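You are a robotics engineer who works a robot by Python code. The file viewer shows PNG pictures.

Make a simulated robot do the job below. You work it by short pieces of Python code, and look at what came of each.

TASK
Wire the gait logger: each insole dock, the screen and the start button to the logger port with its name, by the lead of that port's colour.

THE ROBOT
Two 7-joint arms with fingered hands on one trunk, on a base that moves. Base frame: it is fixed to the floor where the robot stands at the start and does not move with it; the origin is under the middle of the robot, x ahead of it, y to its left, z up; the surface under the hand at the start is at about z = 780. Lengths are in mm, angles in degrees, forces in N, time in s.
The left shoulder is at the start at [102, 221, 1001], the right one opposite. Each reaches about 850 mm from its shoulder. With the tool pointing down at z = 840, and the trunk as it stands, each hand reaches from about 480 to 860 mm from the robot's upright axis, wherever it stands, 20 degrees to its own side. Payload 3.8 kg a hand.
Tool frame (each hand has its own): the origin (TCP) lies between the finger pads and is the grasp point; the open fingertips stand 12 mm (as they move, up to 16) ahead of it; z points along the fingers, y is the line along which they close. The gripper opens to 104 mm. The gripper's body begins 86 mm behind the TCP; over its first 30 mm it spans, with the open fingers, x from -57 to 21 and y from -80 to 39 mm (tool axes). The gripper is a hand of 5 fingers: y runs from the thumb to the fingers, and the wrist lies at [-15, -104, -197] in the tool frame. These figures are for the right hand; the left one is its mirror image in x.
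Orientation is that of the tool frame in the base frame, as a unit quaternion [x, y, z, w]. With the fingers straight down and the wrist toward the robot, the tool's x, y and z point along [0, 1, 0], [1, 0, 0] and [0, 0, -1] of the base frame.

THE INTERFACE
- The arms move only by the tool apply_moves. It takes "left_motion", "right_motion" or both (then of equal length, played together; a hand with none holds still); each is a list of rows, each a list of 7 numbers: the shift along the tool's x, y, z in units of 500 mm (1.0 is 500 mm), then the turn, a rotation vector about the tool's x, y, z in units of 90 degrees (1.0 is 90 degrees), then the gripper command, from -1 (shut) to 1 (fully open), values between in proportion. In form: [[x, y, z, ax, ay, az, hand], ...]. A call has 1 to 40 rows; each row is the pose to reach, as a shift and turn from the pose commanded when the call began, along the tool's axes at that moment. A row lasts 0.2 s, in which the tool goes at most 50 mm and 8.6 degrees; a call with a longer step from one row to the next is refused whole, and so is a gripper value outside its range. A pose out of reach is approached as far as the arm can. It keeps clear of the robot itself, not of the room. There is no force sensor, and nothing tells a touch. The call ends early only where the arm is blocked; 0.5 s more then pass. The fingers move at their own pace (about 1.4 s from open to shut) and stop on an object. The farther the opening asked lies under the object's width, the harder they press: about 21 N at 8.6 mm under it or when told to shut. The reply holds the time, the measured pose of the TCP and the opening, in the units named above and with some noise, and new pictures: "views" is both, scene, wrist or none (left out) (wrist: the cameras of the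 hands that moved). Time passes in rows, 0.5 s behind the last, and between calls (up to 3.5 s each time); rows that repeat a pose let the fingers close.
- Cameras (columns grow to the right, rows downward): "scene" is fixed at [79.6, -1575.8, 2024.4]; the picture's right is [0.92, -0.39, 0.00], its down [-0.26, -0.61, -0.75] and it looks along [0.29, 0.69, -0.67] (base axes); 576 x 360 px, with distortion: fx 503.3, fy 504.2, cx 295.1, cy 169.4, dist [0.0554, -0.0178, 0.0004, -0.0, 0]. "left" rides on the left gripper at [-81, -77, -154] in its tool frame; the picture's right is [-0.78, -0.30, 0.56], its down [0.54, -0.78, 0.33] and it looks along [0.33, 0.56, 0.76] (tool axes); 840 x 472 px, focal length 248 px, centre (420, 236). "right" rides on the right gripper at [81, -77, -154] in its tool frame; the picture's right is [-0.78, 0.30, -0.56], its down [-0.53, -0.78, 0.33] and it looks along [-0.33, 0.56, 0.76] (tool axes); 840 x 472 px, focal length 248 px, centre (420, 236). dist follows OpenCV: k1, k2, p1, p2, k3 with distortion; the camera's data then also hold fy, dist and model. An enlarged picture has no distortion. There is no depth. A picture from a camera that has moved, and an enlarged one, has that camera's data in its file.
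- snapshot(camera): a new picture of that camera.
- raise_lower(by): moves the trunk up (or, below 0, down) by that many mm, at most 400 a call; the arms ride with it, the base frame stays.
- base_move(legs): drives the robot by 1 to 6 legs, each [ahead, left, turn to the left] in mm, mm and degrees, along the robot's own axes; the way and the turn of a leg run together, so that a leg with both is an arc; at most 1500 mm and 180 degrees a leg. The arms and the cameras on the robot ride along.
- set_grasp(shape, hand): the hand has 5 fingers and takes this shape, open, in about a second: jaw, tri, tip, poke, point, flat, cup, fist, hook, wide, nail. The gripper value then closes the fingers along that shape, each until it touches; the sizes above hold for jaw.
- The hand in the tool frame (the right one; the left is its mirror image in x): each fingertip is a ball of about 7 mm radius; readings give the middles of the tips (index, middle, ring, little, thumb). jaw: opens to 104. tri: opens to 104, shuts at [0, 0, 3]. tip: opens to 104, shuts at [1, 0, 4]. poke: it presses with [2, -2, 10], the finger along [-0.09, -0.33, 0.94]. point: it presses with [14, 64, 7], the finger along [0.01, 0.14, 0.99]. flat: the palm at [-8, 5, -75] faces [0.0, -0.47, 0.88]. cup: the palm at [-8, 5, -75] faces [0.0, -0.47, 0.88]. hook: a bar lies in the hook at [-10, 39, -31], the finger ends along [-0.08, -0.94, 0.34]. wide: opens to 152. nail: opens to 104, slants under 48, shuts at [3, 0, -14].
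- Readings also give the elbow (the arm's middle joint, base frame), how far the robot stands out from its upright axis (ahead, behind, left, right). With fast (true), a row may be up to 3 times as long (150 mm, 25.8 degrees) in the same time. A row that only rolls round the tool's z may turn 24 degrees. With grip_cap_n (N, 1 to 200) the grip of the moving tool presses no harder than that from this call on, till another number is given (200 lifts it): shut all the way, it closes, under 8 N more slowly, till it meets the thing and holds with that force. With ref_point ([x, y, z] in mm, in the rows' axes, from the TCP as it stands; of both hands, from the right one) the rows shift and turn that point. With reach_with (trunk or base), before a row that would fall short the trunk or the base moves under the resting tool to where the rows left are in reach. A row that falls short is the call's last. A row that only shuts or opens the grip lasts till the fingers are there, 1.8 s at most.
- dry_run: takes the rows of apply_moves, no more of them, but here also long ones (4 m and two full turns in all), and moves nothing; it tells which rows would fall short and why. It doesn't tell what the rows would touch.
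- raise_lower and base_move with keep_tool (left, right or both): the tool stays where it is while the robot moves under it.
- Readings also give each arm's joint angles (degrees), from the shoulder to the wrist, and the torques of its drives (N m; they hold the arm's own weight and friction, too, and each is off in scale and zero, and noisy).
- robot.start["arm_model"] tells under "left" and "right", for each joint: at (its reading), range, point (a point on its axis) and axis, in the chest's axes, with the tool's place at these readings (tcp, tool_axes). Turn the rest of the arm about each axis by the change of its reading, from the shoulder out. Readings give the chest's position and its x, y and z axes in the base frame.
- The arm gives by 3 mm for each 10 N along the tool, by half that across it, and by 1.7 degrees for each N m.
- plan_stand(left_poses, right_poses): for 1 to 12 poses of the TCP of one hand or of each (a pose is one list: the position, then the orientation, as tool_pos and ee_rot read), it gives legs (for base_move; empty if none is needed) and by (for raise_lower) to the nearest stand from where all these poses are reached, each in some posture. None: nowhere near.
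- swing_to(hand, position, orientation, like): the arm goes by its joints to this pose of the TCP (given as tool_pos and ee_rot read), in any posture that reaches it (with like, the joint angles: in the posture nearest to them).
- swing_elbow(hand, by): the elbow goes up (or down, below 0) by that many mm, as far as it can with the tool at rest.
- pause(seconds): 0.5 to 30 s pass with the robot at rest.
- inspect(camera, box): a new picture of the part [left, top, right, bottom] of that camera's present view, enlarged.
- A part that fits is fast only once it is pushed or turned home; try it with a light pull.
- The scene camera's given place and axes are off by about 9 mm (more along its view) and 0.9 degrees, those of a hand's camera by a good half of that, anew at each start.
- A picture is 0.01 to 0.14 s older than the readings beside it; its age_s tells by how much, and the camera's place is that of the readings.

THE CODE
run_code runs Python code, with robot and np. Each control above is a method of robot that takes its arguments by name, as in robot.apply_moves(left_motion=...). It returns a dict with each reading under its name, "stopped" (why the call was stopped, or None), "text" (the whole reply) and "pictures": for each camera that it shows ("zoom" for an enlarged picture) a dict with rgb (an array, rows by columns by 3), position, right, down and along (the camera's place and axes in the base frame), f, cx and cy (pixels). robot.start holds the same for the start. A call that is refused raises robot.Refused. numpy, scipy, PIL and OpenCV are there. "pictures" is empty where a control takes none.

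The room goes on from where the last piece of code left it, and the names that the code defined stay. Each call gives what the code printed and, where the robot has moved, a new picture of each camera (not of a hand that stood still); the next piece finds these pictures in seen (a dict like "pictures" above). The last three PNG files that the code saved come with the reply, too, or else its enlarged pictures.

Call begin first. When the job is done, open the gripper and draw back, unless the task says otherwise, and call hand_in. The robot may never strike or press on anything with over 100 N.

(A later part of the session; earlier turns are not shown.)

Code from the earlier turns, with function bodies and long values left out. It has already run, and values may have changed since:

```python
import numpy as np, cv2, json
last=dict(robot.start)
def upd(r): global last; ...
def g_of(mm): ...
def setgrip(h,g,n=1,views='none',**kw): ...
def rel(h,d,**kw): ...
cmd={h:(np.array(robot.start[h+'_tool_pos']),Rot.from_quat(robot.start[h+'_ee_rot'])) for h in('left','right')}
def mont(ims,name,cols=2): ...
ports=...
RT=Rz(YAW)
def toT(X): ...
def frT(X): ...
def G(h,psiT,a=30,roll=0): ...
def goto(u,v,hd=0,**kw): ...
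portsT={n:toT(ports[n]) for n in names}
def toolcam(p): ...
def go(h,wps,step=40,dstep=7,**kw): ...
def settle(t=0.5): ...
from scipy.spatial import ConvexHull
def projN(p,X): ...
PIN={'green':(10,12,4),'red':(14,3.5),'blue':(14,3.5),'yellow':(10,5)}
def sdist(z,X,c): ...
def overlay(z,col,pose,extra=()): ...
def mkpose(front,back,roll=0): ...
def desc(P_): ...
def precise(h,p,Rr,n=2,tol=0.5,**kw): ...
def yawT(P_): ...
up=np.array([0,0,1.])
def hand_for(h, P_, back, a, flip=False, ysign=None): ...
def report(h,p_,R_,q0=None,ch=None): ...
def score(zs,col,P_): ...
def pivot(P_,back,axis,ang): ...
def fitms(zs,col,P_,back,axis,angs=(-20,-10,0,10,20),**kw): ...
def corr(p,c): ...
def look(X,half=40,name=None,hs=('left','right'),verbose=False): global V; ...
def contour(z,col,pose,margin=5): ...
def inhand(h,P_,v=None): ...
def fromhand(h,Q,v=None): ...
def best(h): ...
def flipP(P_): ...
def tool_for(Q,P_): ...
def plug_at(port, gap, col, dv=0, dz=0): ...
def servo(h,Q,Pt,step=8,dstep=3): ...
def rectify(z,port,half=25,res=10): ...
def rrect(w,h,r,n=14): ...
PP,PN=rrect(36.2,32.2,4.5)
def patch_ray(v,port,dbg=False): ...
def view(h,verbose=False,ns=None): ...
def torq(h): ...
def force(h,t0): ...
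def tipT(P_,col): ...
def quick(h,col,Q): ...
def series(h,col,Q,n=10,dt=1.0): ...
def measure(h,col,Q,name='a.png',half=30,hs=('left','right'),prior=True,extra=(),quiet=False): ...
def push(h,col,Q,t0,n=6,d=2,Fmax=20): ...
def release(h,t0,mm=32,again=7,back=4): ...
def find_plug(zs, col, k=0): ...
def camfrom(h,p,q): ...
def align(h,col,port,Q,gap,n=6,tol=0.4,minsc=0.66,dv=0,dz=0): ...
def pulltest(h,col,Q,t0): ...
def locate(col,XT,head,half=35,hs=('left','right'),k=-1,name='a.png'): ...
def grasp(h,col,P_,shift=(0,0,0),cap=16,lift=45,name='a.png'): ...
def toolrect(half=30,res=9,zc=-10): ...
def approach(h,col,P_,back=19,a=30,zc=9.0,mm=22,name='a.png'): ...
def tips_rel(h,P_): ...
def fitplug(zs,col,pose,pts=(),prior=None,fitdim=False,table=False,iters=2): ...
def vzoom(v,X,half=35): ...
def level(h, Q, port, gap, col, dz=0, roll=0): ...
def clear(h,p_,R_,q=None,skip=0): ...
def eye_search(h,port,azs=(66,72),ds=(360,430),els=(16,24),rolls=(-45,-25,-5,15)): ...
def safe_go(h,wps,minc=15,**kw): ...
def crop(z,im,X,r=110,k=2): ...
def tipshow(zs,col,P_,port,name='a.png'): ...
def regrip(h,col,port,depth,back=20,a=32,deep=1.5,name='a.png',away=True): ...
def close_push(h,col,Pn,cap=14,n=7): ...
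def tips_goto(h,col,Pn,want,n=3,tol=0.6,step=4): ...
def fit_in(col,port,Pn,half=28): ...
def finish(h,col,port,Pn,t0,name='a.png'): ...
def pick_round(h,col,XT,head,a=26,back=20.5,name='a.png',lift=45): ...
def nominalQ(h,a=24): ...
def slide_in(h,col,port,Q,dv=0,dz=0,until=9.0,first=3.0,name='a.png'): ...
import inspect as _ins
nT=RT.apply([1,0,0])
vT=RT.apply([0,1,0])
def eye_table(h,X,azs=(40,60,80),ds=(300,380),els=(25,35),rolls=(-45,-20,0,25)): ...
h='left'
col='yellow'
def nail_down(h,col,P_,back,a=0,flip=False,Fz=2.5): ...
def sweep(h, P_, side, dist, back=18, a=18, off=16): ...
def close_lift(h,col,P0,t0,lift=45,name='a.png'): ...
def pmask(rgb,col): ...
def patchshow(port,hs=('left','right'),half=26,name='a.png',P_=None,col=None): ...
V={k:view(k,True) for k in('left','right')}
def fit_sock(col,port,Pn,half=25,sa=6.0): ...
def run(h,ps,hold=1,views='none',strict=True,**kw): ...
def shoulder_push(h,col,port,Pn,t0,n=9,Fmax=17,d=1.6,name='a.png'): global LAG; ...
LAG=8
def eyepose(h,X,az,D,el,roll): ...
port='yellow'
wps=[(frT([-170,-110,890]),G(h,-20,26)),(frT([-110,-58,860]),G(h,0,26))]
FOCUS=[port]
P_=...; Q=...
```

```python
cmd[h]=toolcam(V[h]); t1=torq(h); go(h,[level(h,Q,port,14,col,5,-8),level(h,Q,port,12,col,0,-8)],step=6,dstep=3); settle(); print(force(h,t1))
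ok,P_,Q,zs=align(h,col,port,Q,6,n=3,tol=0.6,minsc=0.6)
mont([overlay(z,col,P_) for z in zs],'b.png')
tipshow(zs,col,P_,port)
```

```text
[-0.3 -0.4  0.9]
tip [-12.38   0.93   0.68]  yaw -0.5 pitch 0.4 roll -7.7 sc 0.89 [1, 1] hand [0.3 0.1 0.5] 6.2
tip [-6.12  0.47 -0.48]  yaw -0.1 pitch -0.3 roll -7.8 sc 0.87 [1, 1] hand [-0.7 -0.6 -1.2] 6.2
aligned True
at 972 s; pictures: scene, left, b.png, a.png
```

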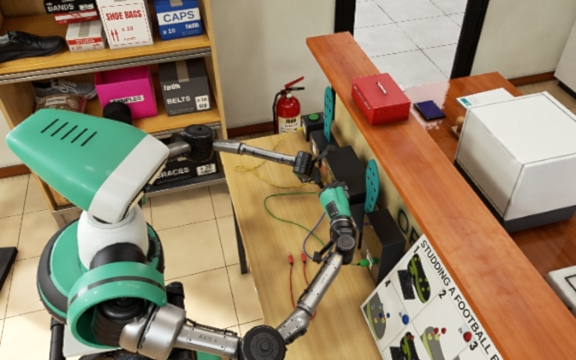

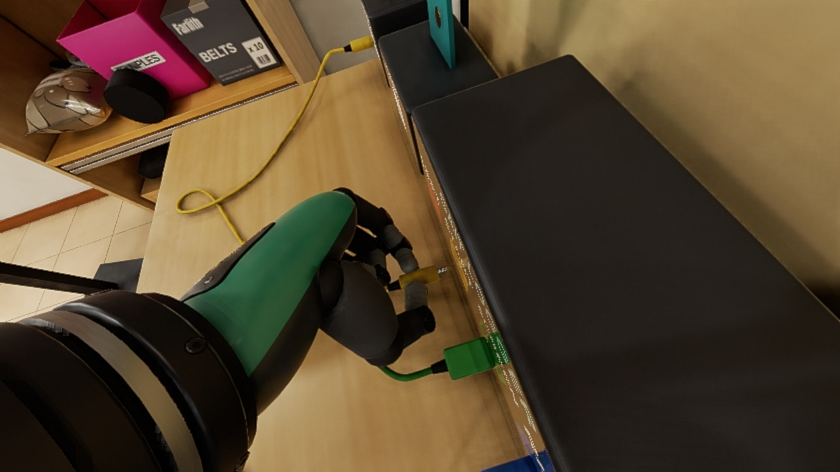

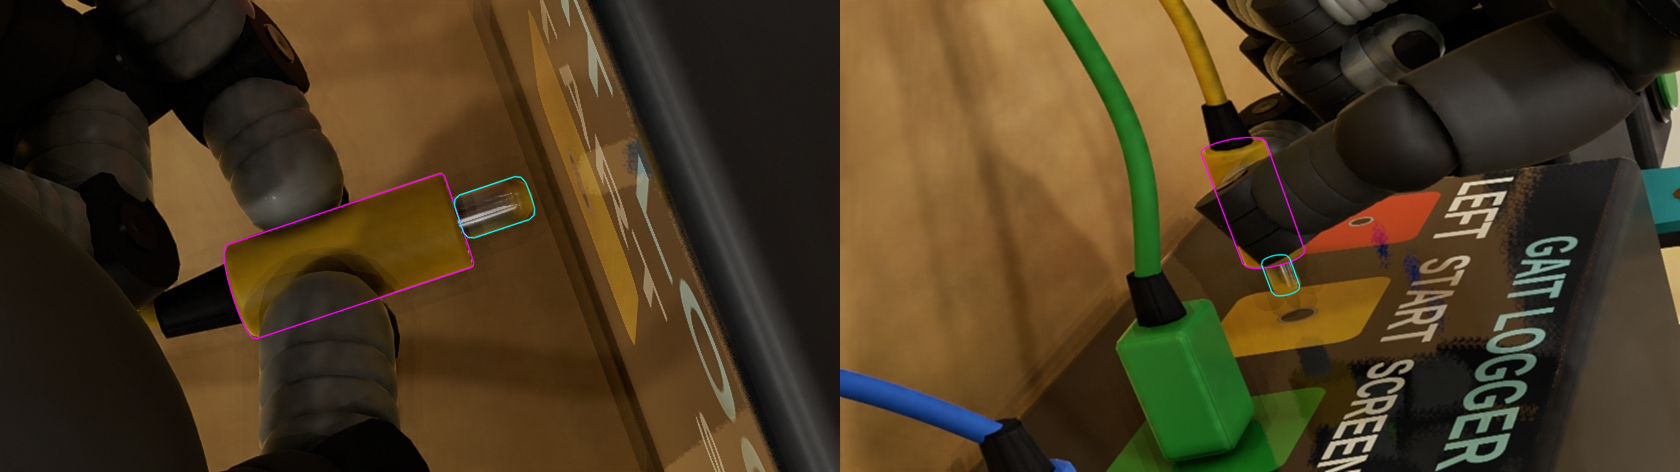

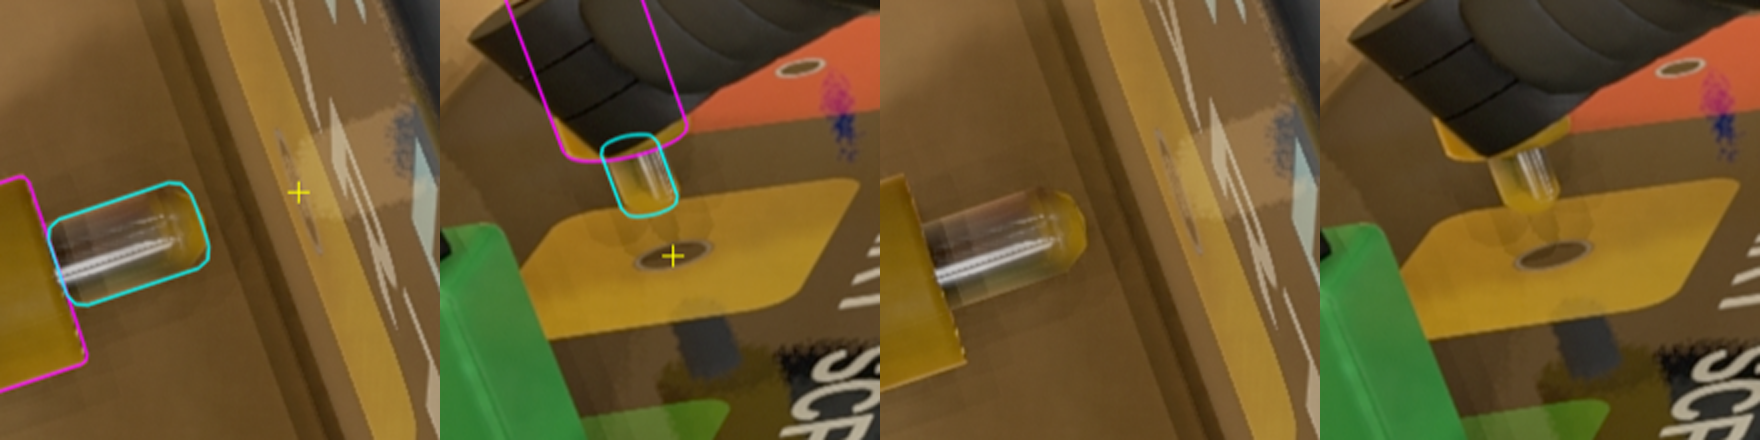

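```python
ok,P_,Q,zs=align(h,col,port,Q,2.5,n=6,tol=0.35,minsc=0.6)
tipshow(zs,col,P_,port)
```

```text
tip [-6.13  0.43 -0.51]  yaw -0.2 pitch -0.4 roll -7.8 sc 0.87 [1, 1] hand [ 0. -0.  0.] 6.2
tip [-2.66 -1.58  1.36]  yaw -0.9 pitch 2.0 roll -7.7 sc 0.89 [1, 1] hand [0.7 0.6 1.1] 6.2
tip [-2.92 -0.08 -1.16]  yaw 0.5 pitch -1.6 roll -7.9 sc 0.9 [1, 1] hand [-0.3 -0.3 -0.5] 6.2
tip [-1.99  0.07 -0.96]  yaw -0.2 pitch -0.3 roll -7.6 sc 0.89 [1, 1] hand [ 0.  0. -0.] 6.2
tip [-3.36  0.1  -0.12]  yaw -0.4 pitch 0.4 roll -7.6 sc 0.89 [1, 1] hand [0.2 0.2 0.5] 6.2
aligned True
at 977 s; pictures: scene, a.png
```

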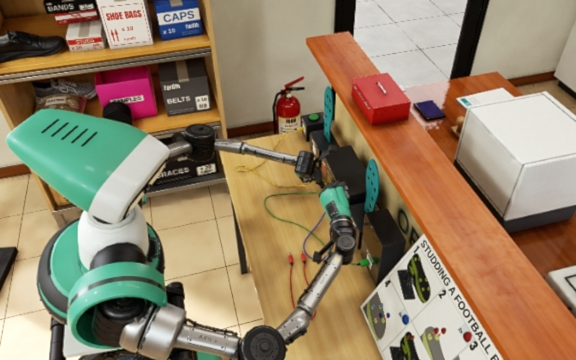

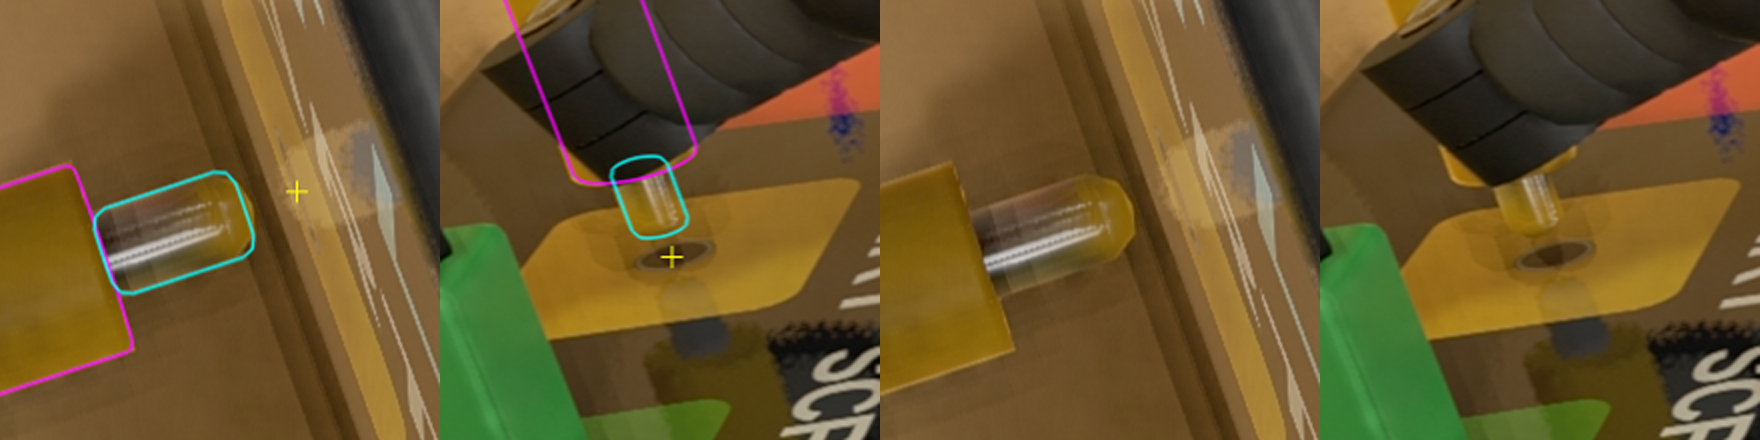

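```python
t0=torq(h); rel(h,RT.apply([2.5,0,0.45]),step=1.5); x0=None
for i in range(7):
    rel(h,nT*1.7,step=1.0); settle()
    P_,Q,zs=measure(h,col,Q,name=None,half=25); F=force(h,t0); dep=tipT(P_,col)[0]-portsT[port][0]; tr=tips_rel(h,P_).mean(0); print('   F',F,'tips',tr)
    x0=tr[0] if x0 is None else x0
    a=RT.inv().apply(P_[1].apply([1,0,0]))
    if dep>3.7 or F[0]>4.5 or tr[0]-x0>3 or np.hypot(a[1],a[2])>0.12: break
mont([overlay(z,col,P_) for z in zs],'b.png'); tipshow(zs,col,P_,port)
```

```text
tip [ 0.59 -0.07 -0.07]  yaw -2.1 pitch -1.0 roll -7.7 sc 0.83 [1, 1] hand [ 0.3 -0.7 -0.3] 6.2
   F [ 1.4 -0.2  0.2] tips [-19.64   0.1    4.99]
tip [2.19 0.17 0.38]  yaw -3.8 pitch 1.3 roll -7.6 sc 0.85 [1, 1] hand [ 0.1 -0.5 -0.3] 5.0
   F [ 1.3  0.6 -0.2] tips [-18.62  -0.89   5.37]
tip [ 2.57 -0.56  1.74]  yaw -5.3 pitch 3.1 roll -7.7 sc 0.89 [1, 1] hand [ 0.7 -0.  -0.3] 5.3
   F [4.2 0.7 0. ] tips [-18.15  -0.24   5.63]
tip [ 3.15 -1.83  2.3 ]  yaw -2.3 pitch -0.1 roll -7.6 sc 0.88 [1, 0] hand [-0.7 -0.4 -1.5] 5.2
   F [6.6 0.9 0. ] tips [-18.57  -0.28   2.99]
at 983 s; pictures: scene, left, b.png, a.png
```

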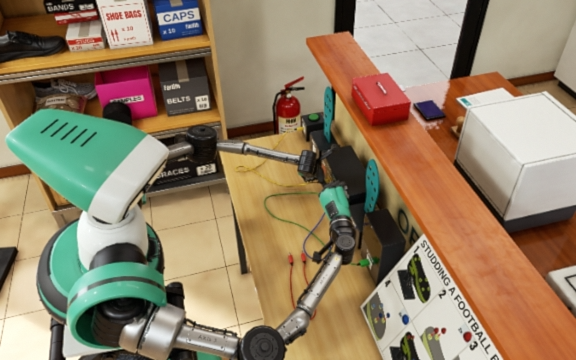

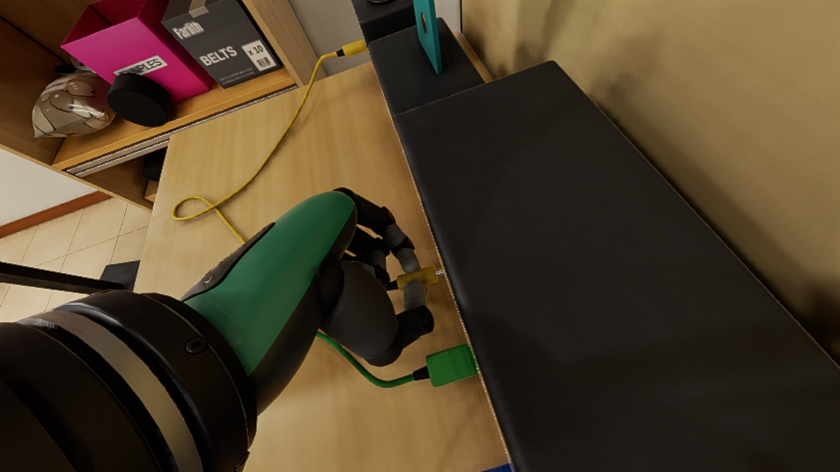

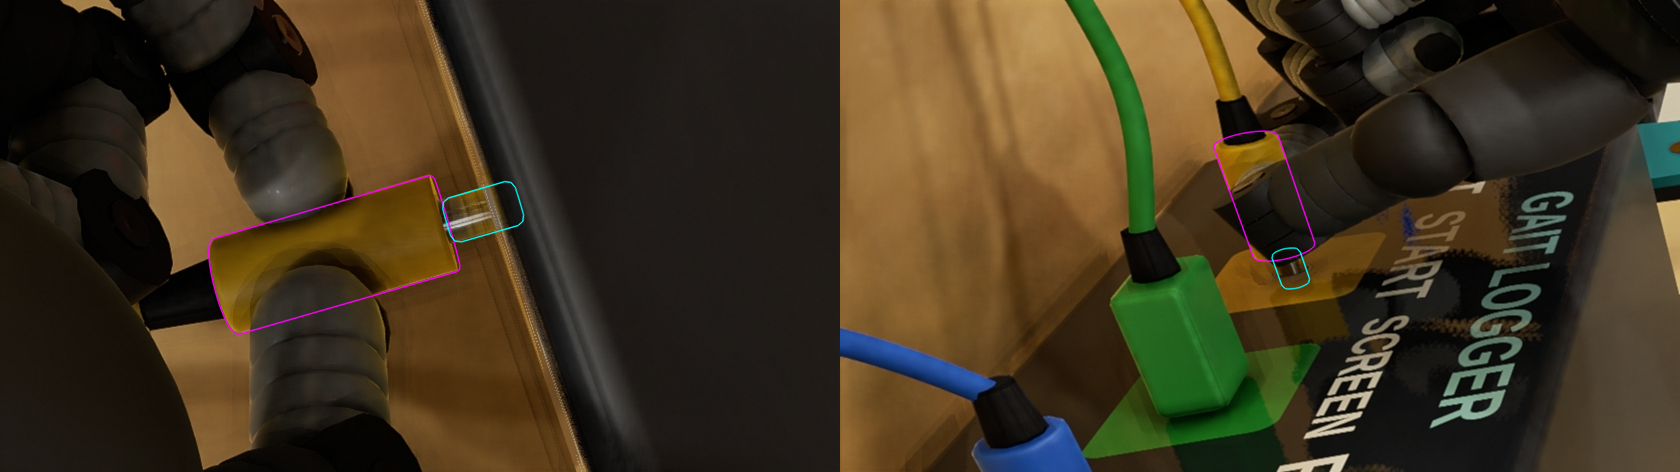

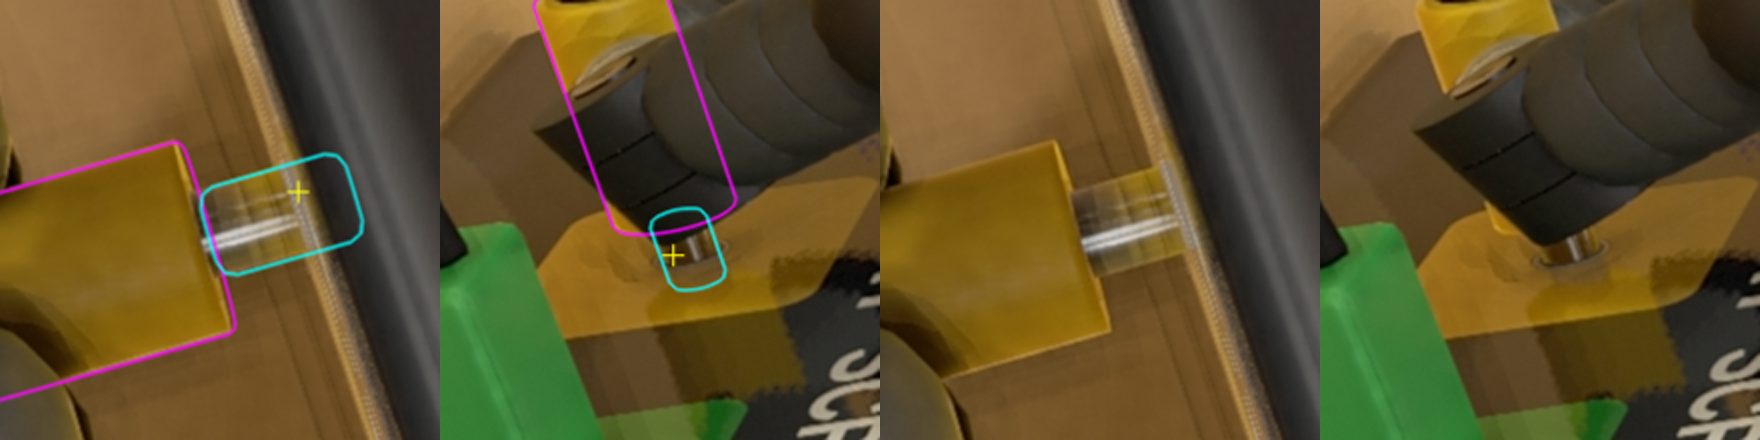

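```python
for i in range(3):
    v=view('right',True); print(v['position'],v['along'],v['c'])
```

```text
yellow [0.77 0.24] 0.32142857142857145
[ 472.56 -792.45  969.86] [0.54 0.78 0.32] [0. 0. 0. 0. 0. 0.]
yellow [0.89 0.3 ] 0.32142857142857145
[ 472.56 -792.45  969.86] [0.54 0.78 0.32] [0. 0. 0. 0. 0. 0.]
yellow [0.89 0.24] 0.32142857142857145
[ 472.56 -792.45  969.86] [0.54 0.78 0.32] [0. 0. 0. 0. 0. 0.]
at 983 s; pictures: 6754_zoom.png, 6755_zoom.png, 6756_zoom.png
```

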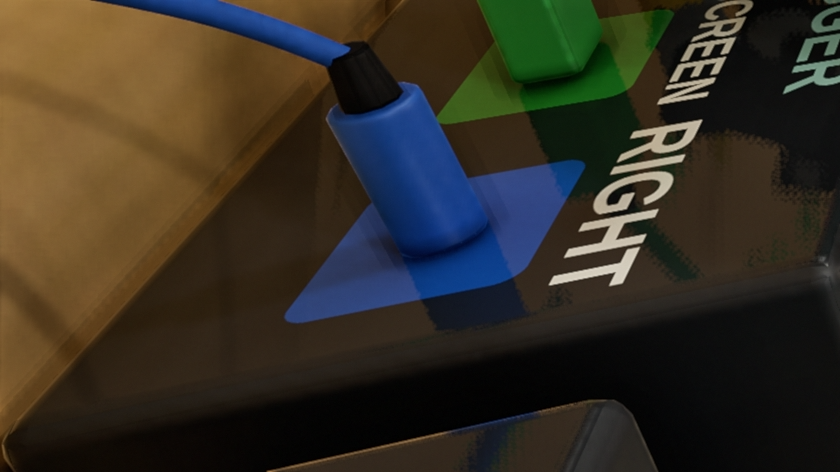

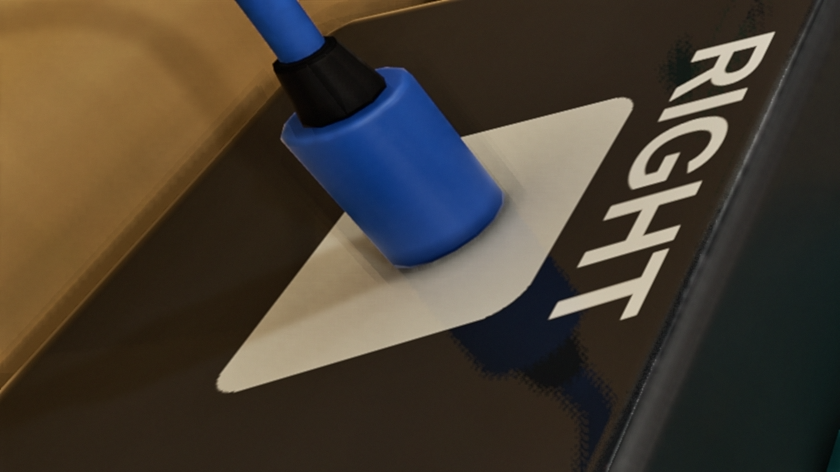

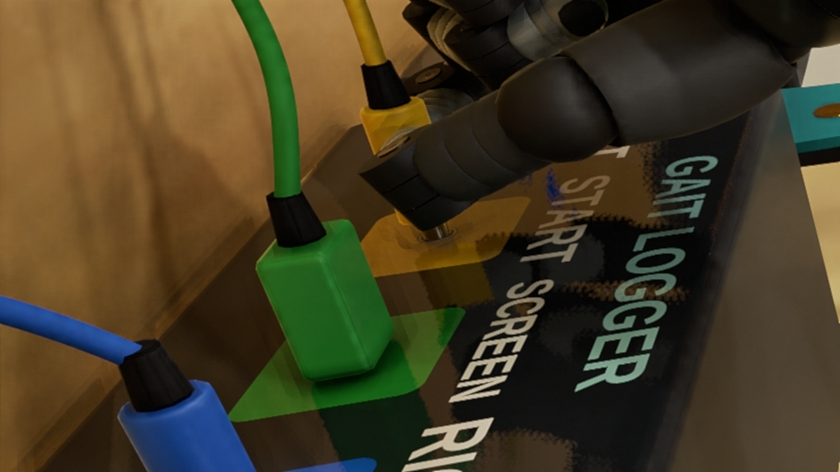

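```python
exec(_ins.getsource(patch_ray).replace('q<0.45','q<0.24'))
P_,zs,dep=fit_sock(col,port,P_); print('dep %.1f'%dep,desc(P_),force(h,t0),tips_rel(h,P_).mean(0))
for i in range(2):
    rel(h,nT*1.2-vT*0.4,step=1.0); settle()
    P_,zs,dep=fit_sock(col,port,P_); F=force(h,t0); tr=tips_rel(h,P_).mean(0); print('dep %.1f'%dep,desc(P_),F,tr,last[h+'_opening'])
    if tr[0]>-16 or tr[2]>8: break
for i in range(5):
    rel(h,-nT*1.1,step=1.0); settle()
    P_,zs,d_=fit_sock(col,port,P_); F=force(h,t0); print('dep %.1f'%d_,desc(P_),F,tips_rel(h,P_).mean(0))
    if F[0]<3.0: break
mont([overlay(z,col,P_) for z in zs],'a.png')
```

```text
dep 2.8 front [ -6.17 -58.42 825.28] yaw 0.3 pitch -6.1 roll -7.5 [6.6 0.9 0. ] [-18.64  -0.29   2.71]
dep 3.8 front [ -5.2  -57.54 825.14] yaw -1.6 pitch -4.1 roll -7.7 [ 5.9  1.  -0.7] [-16.93  -1.05   5.06] 4.8
dep 4.0 front [ -4.96 -56.56 825.01] yaw -7.6 pitch -0.4 roll -7.9 [ 7.   1.2 -0. ] [-15.23  -0.72   7.57] 4.8
dep 4.6 front [ -4.37 -58.74 824.94] yaw 1.7 pitch -5.3 roll -7.4 [ 5.   0.7 -0.7] [-16.2   -1.32   5.32]
dep 4.0 front [ -4.97 -56.76 825.31] yaw -1.0 pitch -1.4 roll -7.6 [ 2.5  0.6 -0.2] [-15.91  -1.19   6.98]
at 988 s; pictures: scene, a.png
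```

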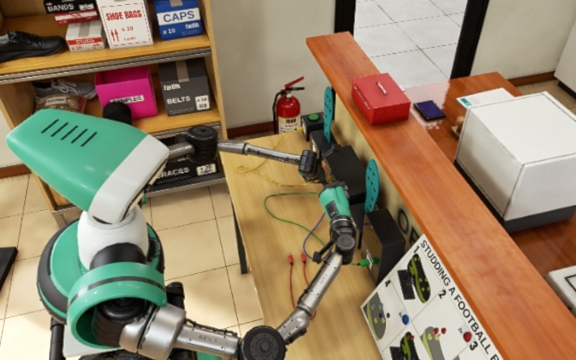

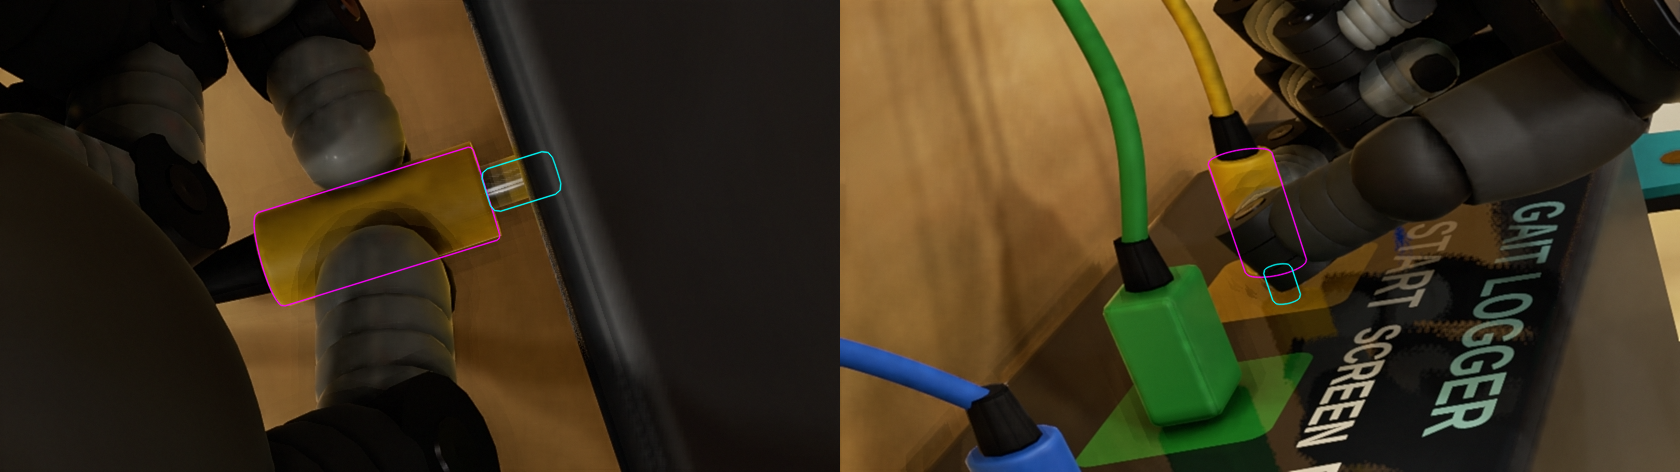

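```python
setgrip(h,g_of(9),n=2); settle()
P_,zs,d_=fit_sock(col,port,P_); F=force(h,t0); print('dep %.1f'%d_,desc(P_),F,tips_rel(h,P_).ravel(),last[h+'_opening'])
ims=[overlay(z,col,P_) for z in zs]
if d_>2.5:
    rel(h,-vT*1.5-nT*1.0,step=1.0); setgrip(h,g_of(17),n=2); settle()
    P_,zs,d_=fit_sock(col,port,P_); F=force(h,t0); print('dep %.1f'%d_,desc(P_),F,tips_rel(h,P_).ravel(),last[h+'_opening'])
    ims+=[overlay(z,col,P_) for z in zs]
mont(ims,'a.png')
```

```text
dep 4.8 front [ -4.16 -58.6  824.51] yaw 2.4 pitch 0.9 roll -7.6 [ 0.2  0.4 -0.4] [-14.52  13.67   2.17 -16.83 -12.02   6.98] 9.9
dep 4.8 front [ -4.18 -58.5  824.28] yaw -1.9 pitch 2.0 roll -7.5 [ 0.3  0.1 -0.1] [-17.89  16.14   2.26 -15.48 -16.14   9.16] 17.0
at 992 s; pictures: scene, left, a.png
```

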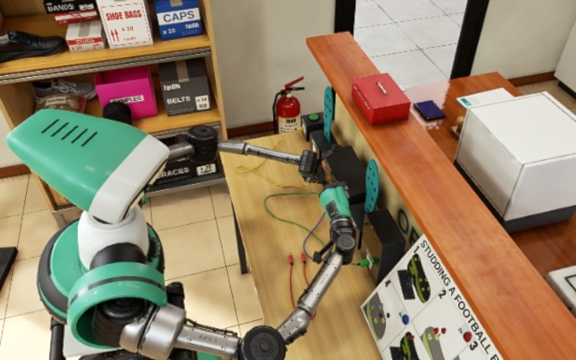

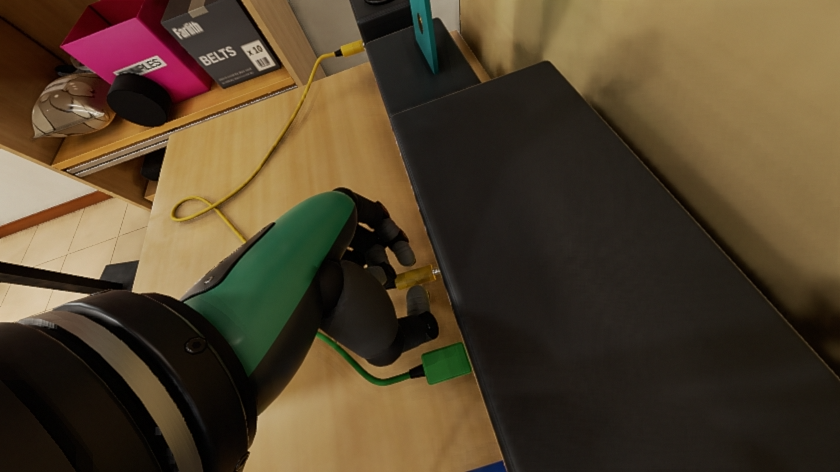

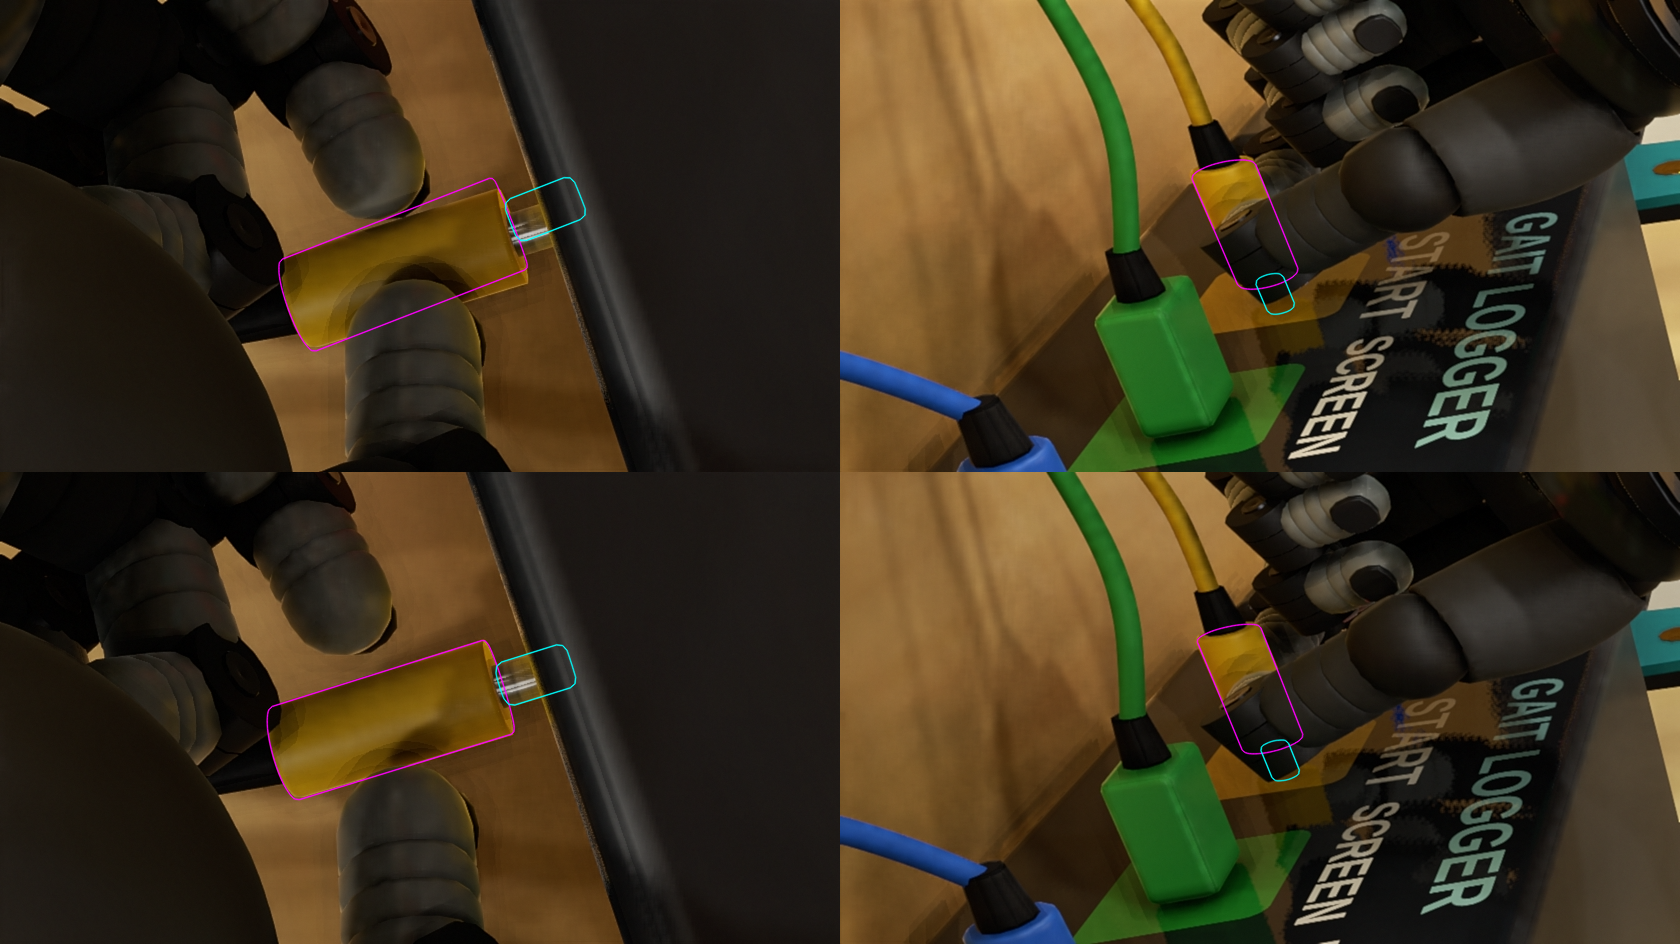

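```python
exec(_ins.getsource(patch_ray).replace('q<0.24','q<0.3')) if False else None
_contour1=contour
def contour(z,col,pose,margin=5):
    c=_contour1(z,col,pose,margin)
    if FOCUS and FOCUS[0]==col and len(c) and EXCL:
        X=frT(portsT[col]+np.c_[np.full(len(PP),0.35),PP*1.08]); eq=ConvexHull(projN(z,X)).equations
        c=c[(c@eq[:,:2].T+eq[:,2]).max(1)>1.5]
    return c
EXCL=True
go(h,[(cmd[h][0]+up*20-nT*6,None),(cmd[h][0]+up*50-nT*35,None)],step=10)
upd(robot.set_grasp(shape='tip',hand=h)); setgrip(h,g_of(22),n=2)
Rg=G(h,0,32); c=ports[port]+nT*(4.2-9-35)-up*2.0; tgt=c-Rg.apply([0,-0.7,4.3])
precise(h,tgt+up*25-nT*6,Rg,n=1,step=15,dstep=4)
Pn,zs,d_=fit_sock(col,port,P_); Pn,zs,d_=fit_sock(col,port,Pn); print('dep %.1f'%d_,desc(Pn),score(zs,col,Pn),tips_rel(h,Pn).ravel())
mont([overlay(z,col,Pn) for z in zs],'a.png')
```

```text
precise left 1 [-0.05  0.04  0.21] [ 0.09 -0.24 -0.06]
dep 4.5 front [ -4.53 -57.63 824.3 ] yaw -3.2 pitch 4.0 roll -7.4 0.7908129910836337 [-40.01  16.21  27.58 -39.15 -19.69  27.78]
at 1000 s; pictures: scene, left, a.png
```

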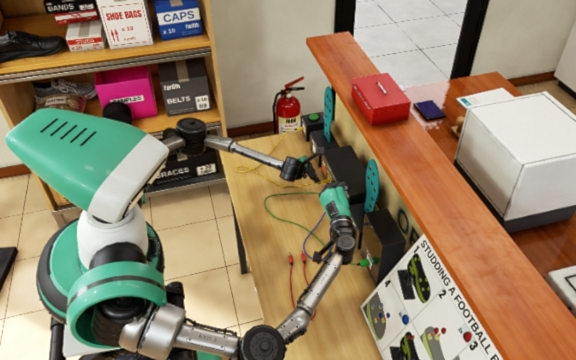

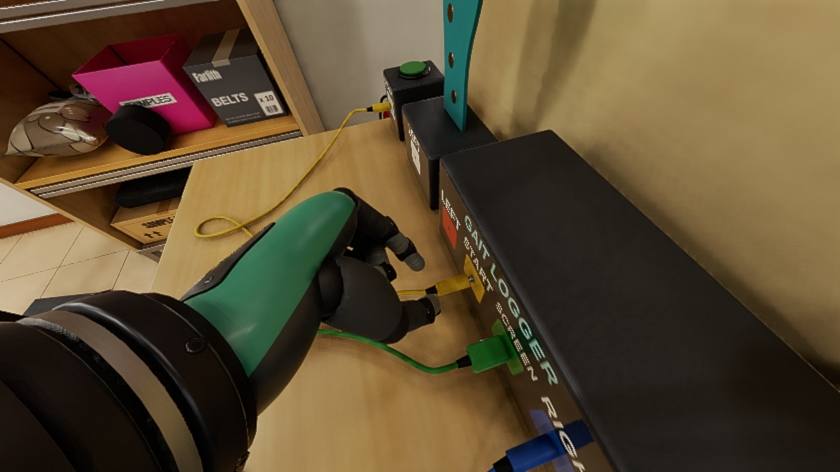

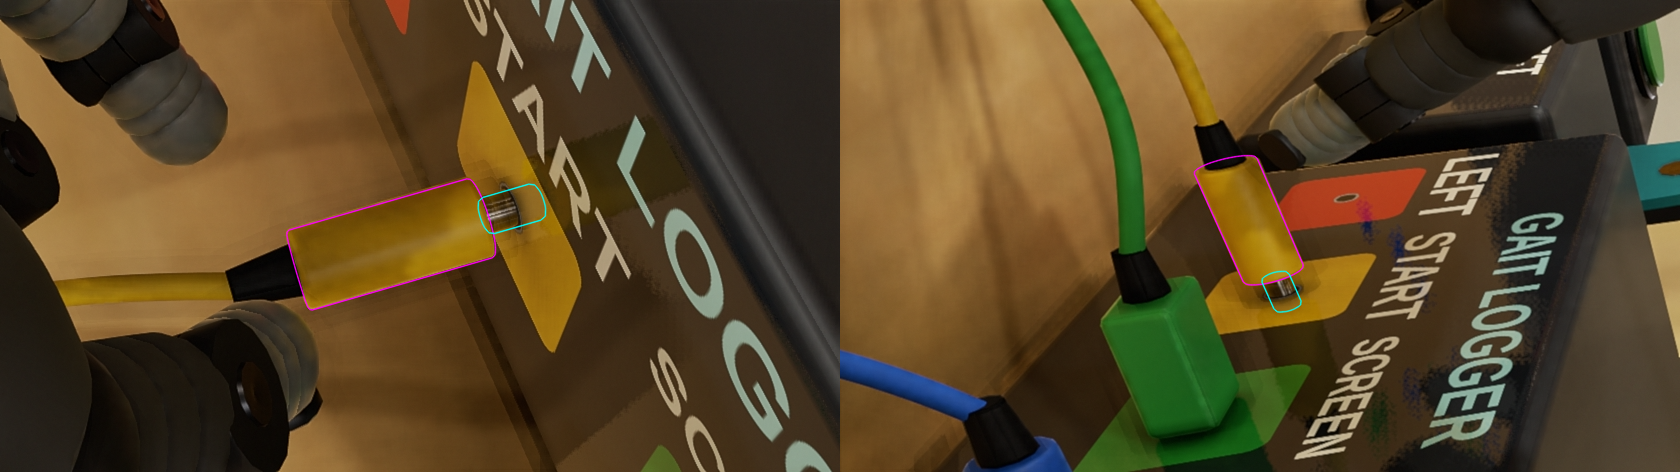

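```python
tips_goto(h,col,Pn,[-35.5,0.0,12],tol=1.0,n=2,step=6)
tips_goto(h,col,Pn,[-35.5,0.0,1.0],tol=0.7,n=2,step=4)
setgrip(h,g_of(13),n=2); settle()
Pn,zs,d_=fit_sock(col,port,Pn); print('dep %.1f'%d_,desc(Pn),tips_rel(h,Pn).ravel(),last[h+'_opening'])
tips_goto(h,col,Pn,[-35,0.0,0.6],tol=0.5,n=4)
zs=look(Pn[0]-nT*22,26)
mont([overlay(z,col,Pn) for z in zs],'b.png')
```

```text
tips [-35.8   19.06  10.63 -34.93 -16.85  10.73]
tips [-36.02  18.43   0.28 -35.16 -17.48   0.45]
dep 4.6 front [ -4.38 -57.56 824.36] yaw -4.2 pitch 2.9 roll -7.3 [-36.5   12.5   -1.58 -35.39 -15.4   -0.33] 12.3
tips [-35.8   13.45   0.54 -34.68 -14.45   1.79]
at 1011 s; pictures: scene, left, b.png
```

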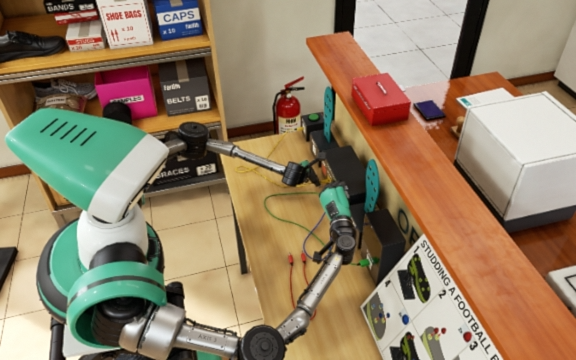

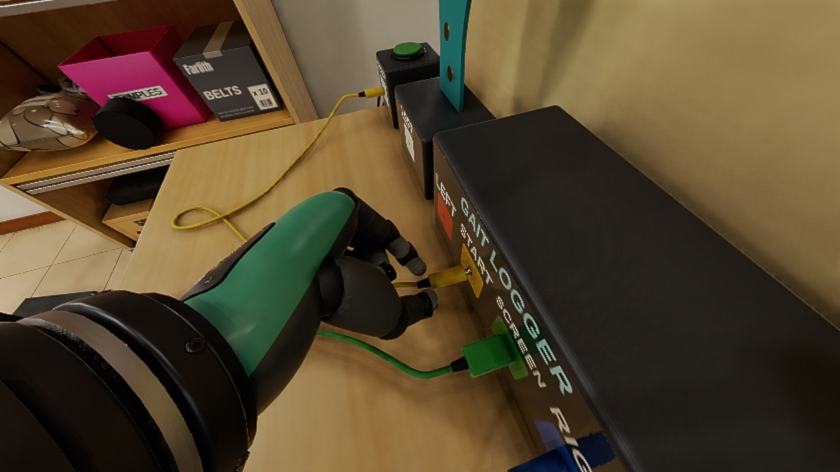

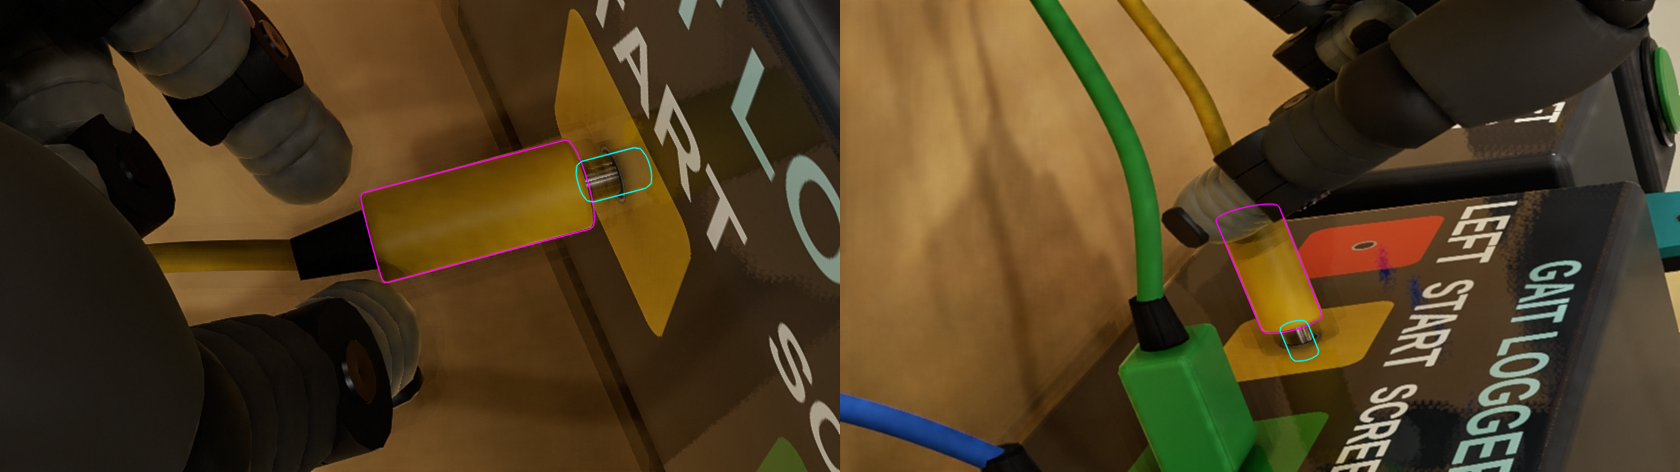

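```python
def shoulder_push(h,col,port,Pn,t0,n=9,Fmax=17,d=1.6,name='a.png'):
    global LAG
    corr_=np.zeros(3); LAG=14
    try:
      for i in range(n):
        rel(h,nT*d+corr_,step=1.2); settle()
        Pn,zs,dep=fit_sock(col,port,Pn,half=28,sa=3.0)
        tr=tips_rel(h,Pn).mean(0); F=force(h,t0); a=RT.inv().apply(Pn[1].apply([1,0,0]))
        print('depth %.1f'%dep,'ang',np.degrees(a[1:]).round(1),'tips',tr,'F',F,last[h+'_opening'],round(score(zs,col,Pn),2))
        corr_=RT.apply(np.r_[0,np.clip(a[1:]*38*0.4,-0.7,0.7)])
        if F[0]>Fmax or abs(F[2])>5 or abs(F[1])>5 or abs(tr[2]-1)>3.5 or tr[0]>-24: break
        if dep>PIN[col][0]-0.5 and F[0]>10.5: break
    finally: LAG=8
    mont([z['rgb'] for z in zs],name); return Pn
t0=torq(h); setgrip(h,g_of(7),n=2); setgrip(h,-1,n=3,grip_cap_n=200); settle()
Pn,zs,d_=fit_sock(col,port,Pn); print('dep %.1f'%d_,desc(Pn),tips_rel(h,Pn).ravel(),last[h+'_opening'],force(h,t0))
a=RT.inv().apply(Pn[1].apply([1,0,0]))
rel(h,RT.apply([1.0,a[1]*38*0.9,a[2]*38*0.85]),step=1.2); settle()
Pn,zs,d_=fit_sock(col,port,Pn); print('dep %.1f'%d_,desc(Pn),tips_rel(h,Pn).ravel(),last[h+'_opening'],force(h,t0))
if d_>3.5 and last[h+'_opening']>2.5: Pn=shoulder_push(h,col,port,Pn,t0,n=9)
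```

```text
dep 4.5 front [ -4.41 -57.52 824.26] yaw -5.4 pitch 3.9 roll -7.3 [-35.     6.37   2.34 -36.31  -9.43   2.74] 2.5 [ 1.6 -0.4 -0.3]
dep 4.1 front [ -4.72 -57.79 823.55] yaw -2.5 pitch 12.8 roll -7.7 [-30.21   3.98  12.55 -34.45  -6.    12.37] 0.7 [ 1.4 -1.3 -3.2]
at 1016 s; pictures: scene, left, 7147_zoom.png, 7148_zoom.png, 7149_zoom.png
```

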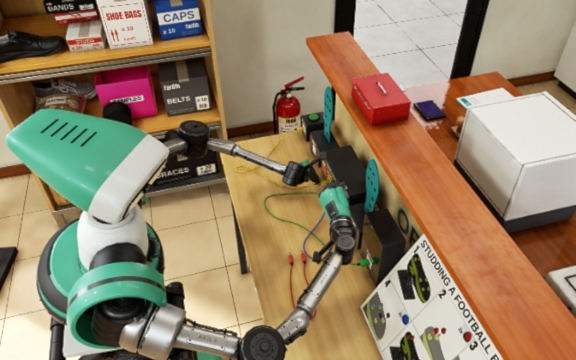

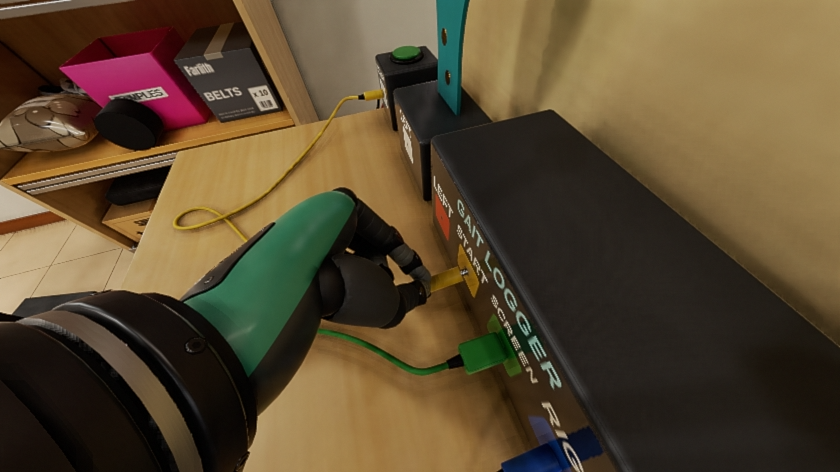

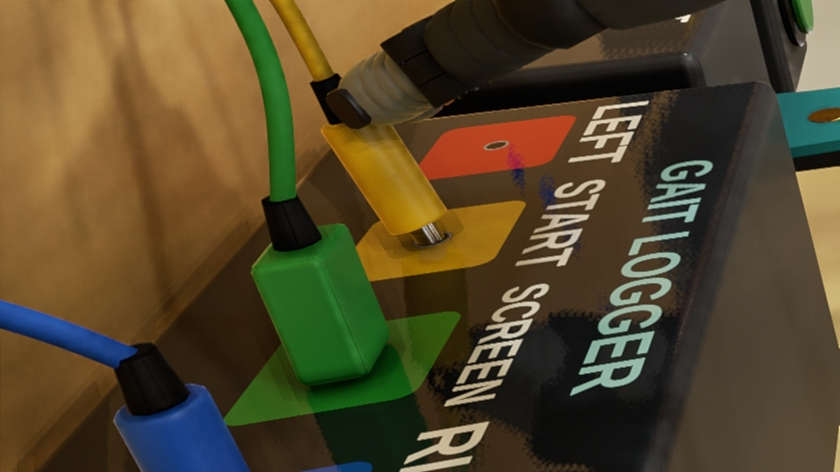

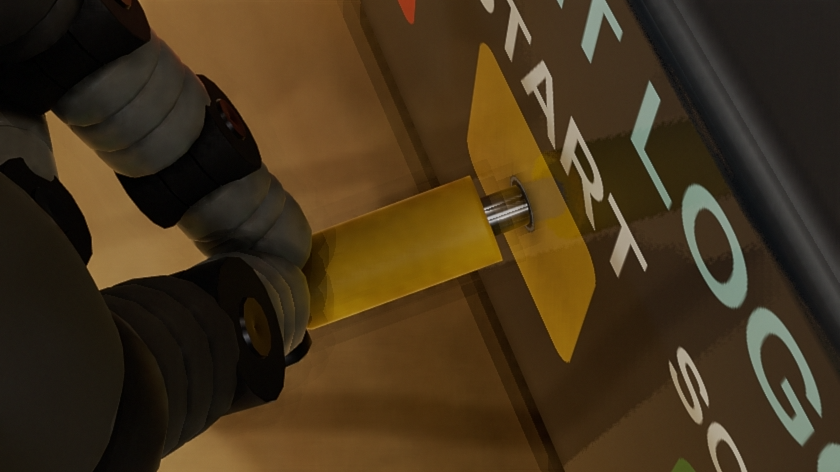

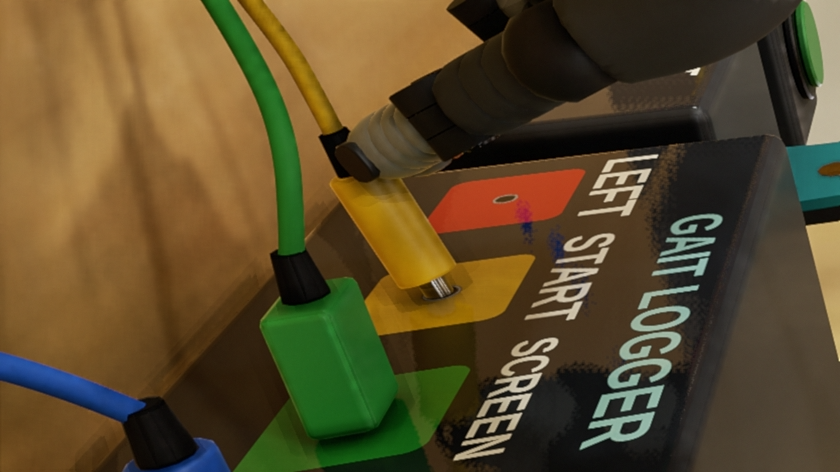

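```python
for i in range(4):
    rel(h,up*2.0,step=1.0); settle()
    Pn,zs,d_=fit_sock(col,port,Pn,sa=15); print('dep %.1f'%d_,desc(Pn),tips_rel(h,Pn).ravel(),last[h+'_opening'],force(h,t0))
mont([overlay(z,col,Pn) for z in zs],'b.png')
```

```text
dep 4.0 front [ -4.81 -57.73 823.61] yaw -2.6 pitch 12.4 roll -7.7 [-30.32   4.22  12.18 -34.55  -5.77  11.97] 0.8 [ 0.3 -0.9 -1.9]
dep 3.6 front [ -5.31 -57.94 823.87] yaw -0.6 pitch 7.2 roll -8.0 [-31.14   3.89  11.6  -34.76  -5.15  11.48] 0.0 [-0.8 -0.6  0. ]
dep 3.7 front [ -5.2  -57.69 823.93] yaw -3.1 pitch 7.6 roll -7.7 [-29.88  -2.83  16.8  -39.18  -0.16  12.56] 0.0 [-0.1  0.1  0. ]
dep 3.6 front [ -5.31 -57.66 823.97] yaw -2.7 pitch 7.4 roll -7.7 [-29.29  -6.77  17.52 -39.68   1.11  13.54] 0.0 [ 0.4  0.1 -0.4]
at 1022 s; pictures: scene, left, b.png
```

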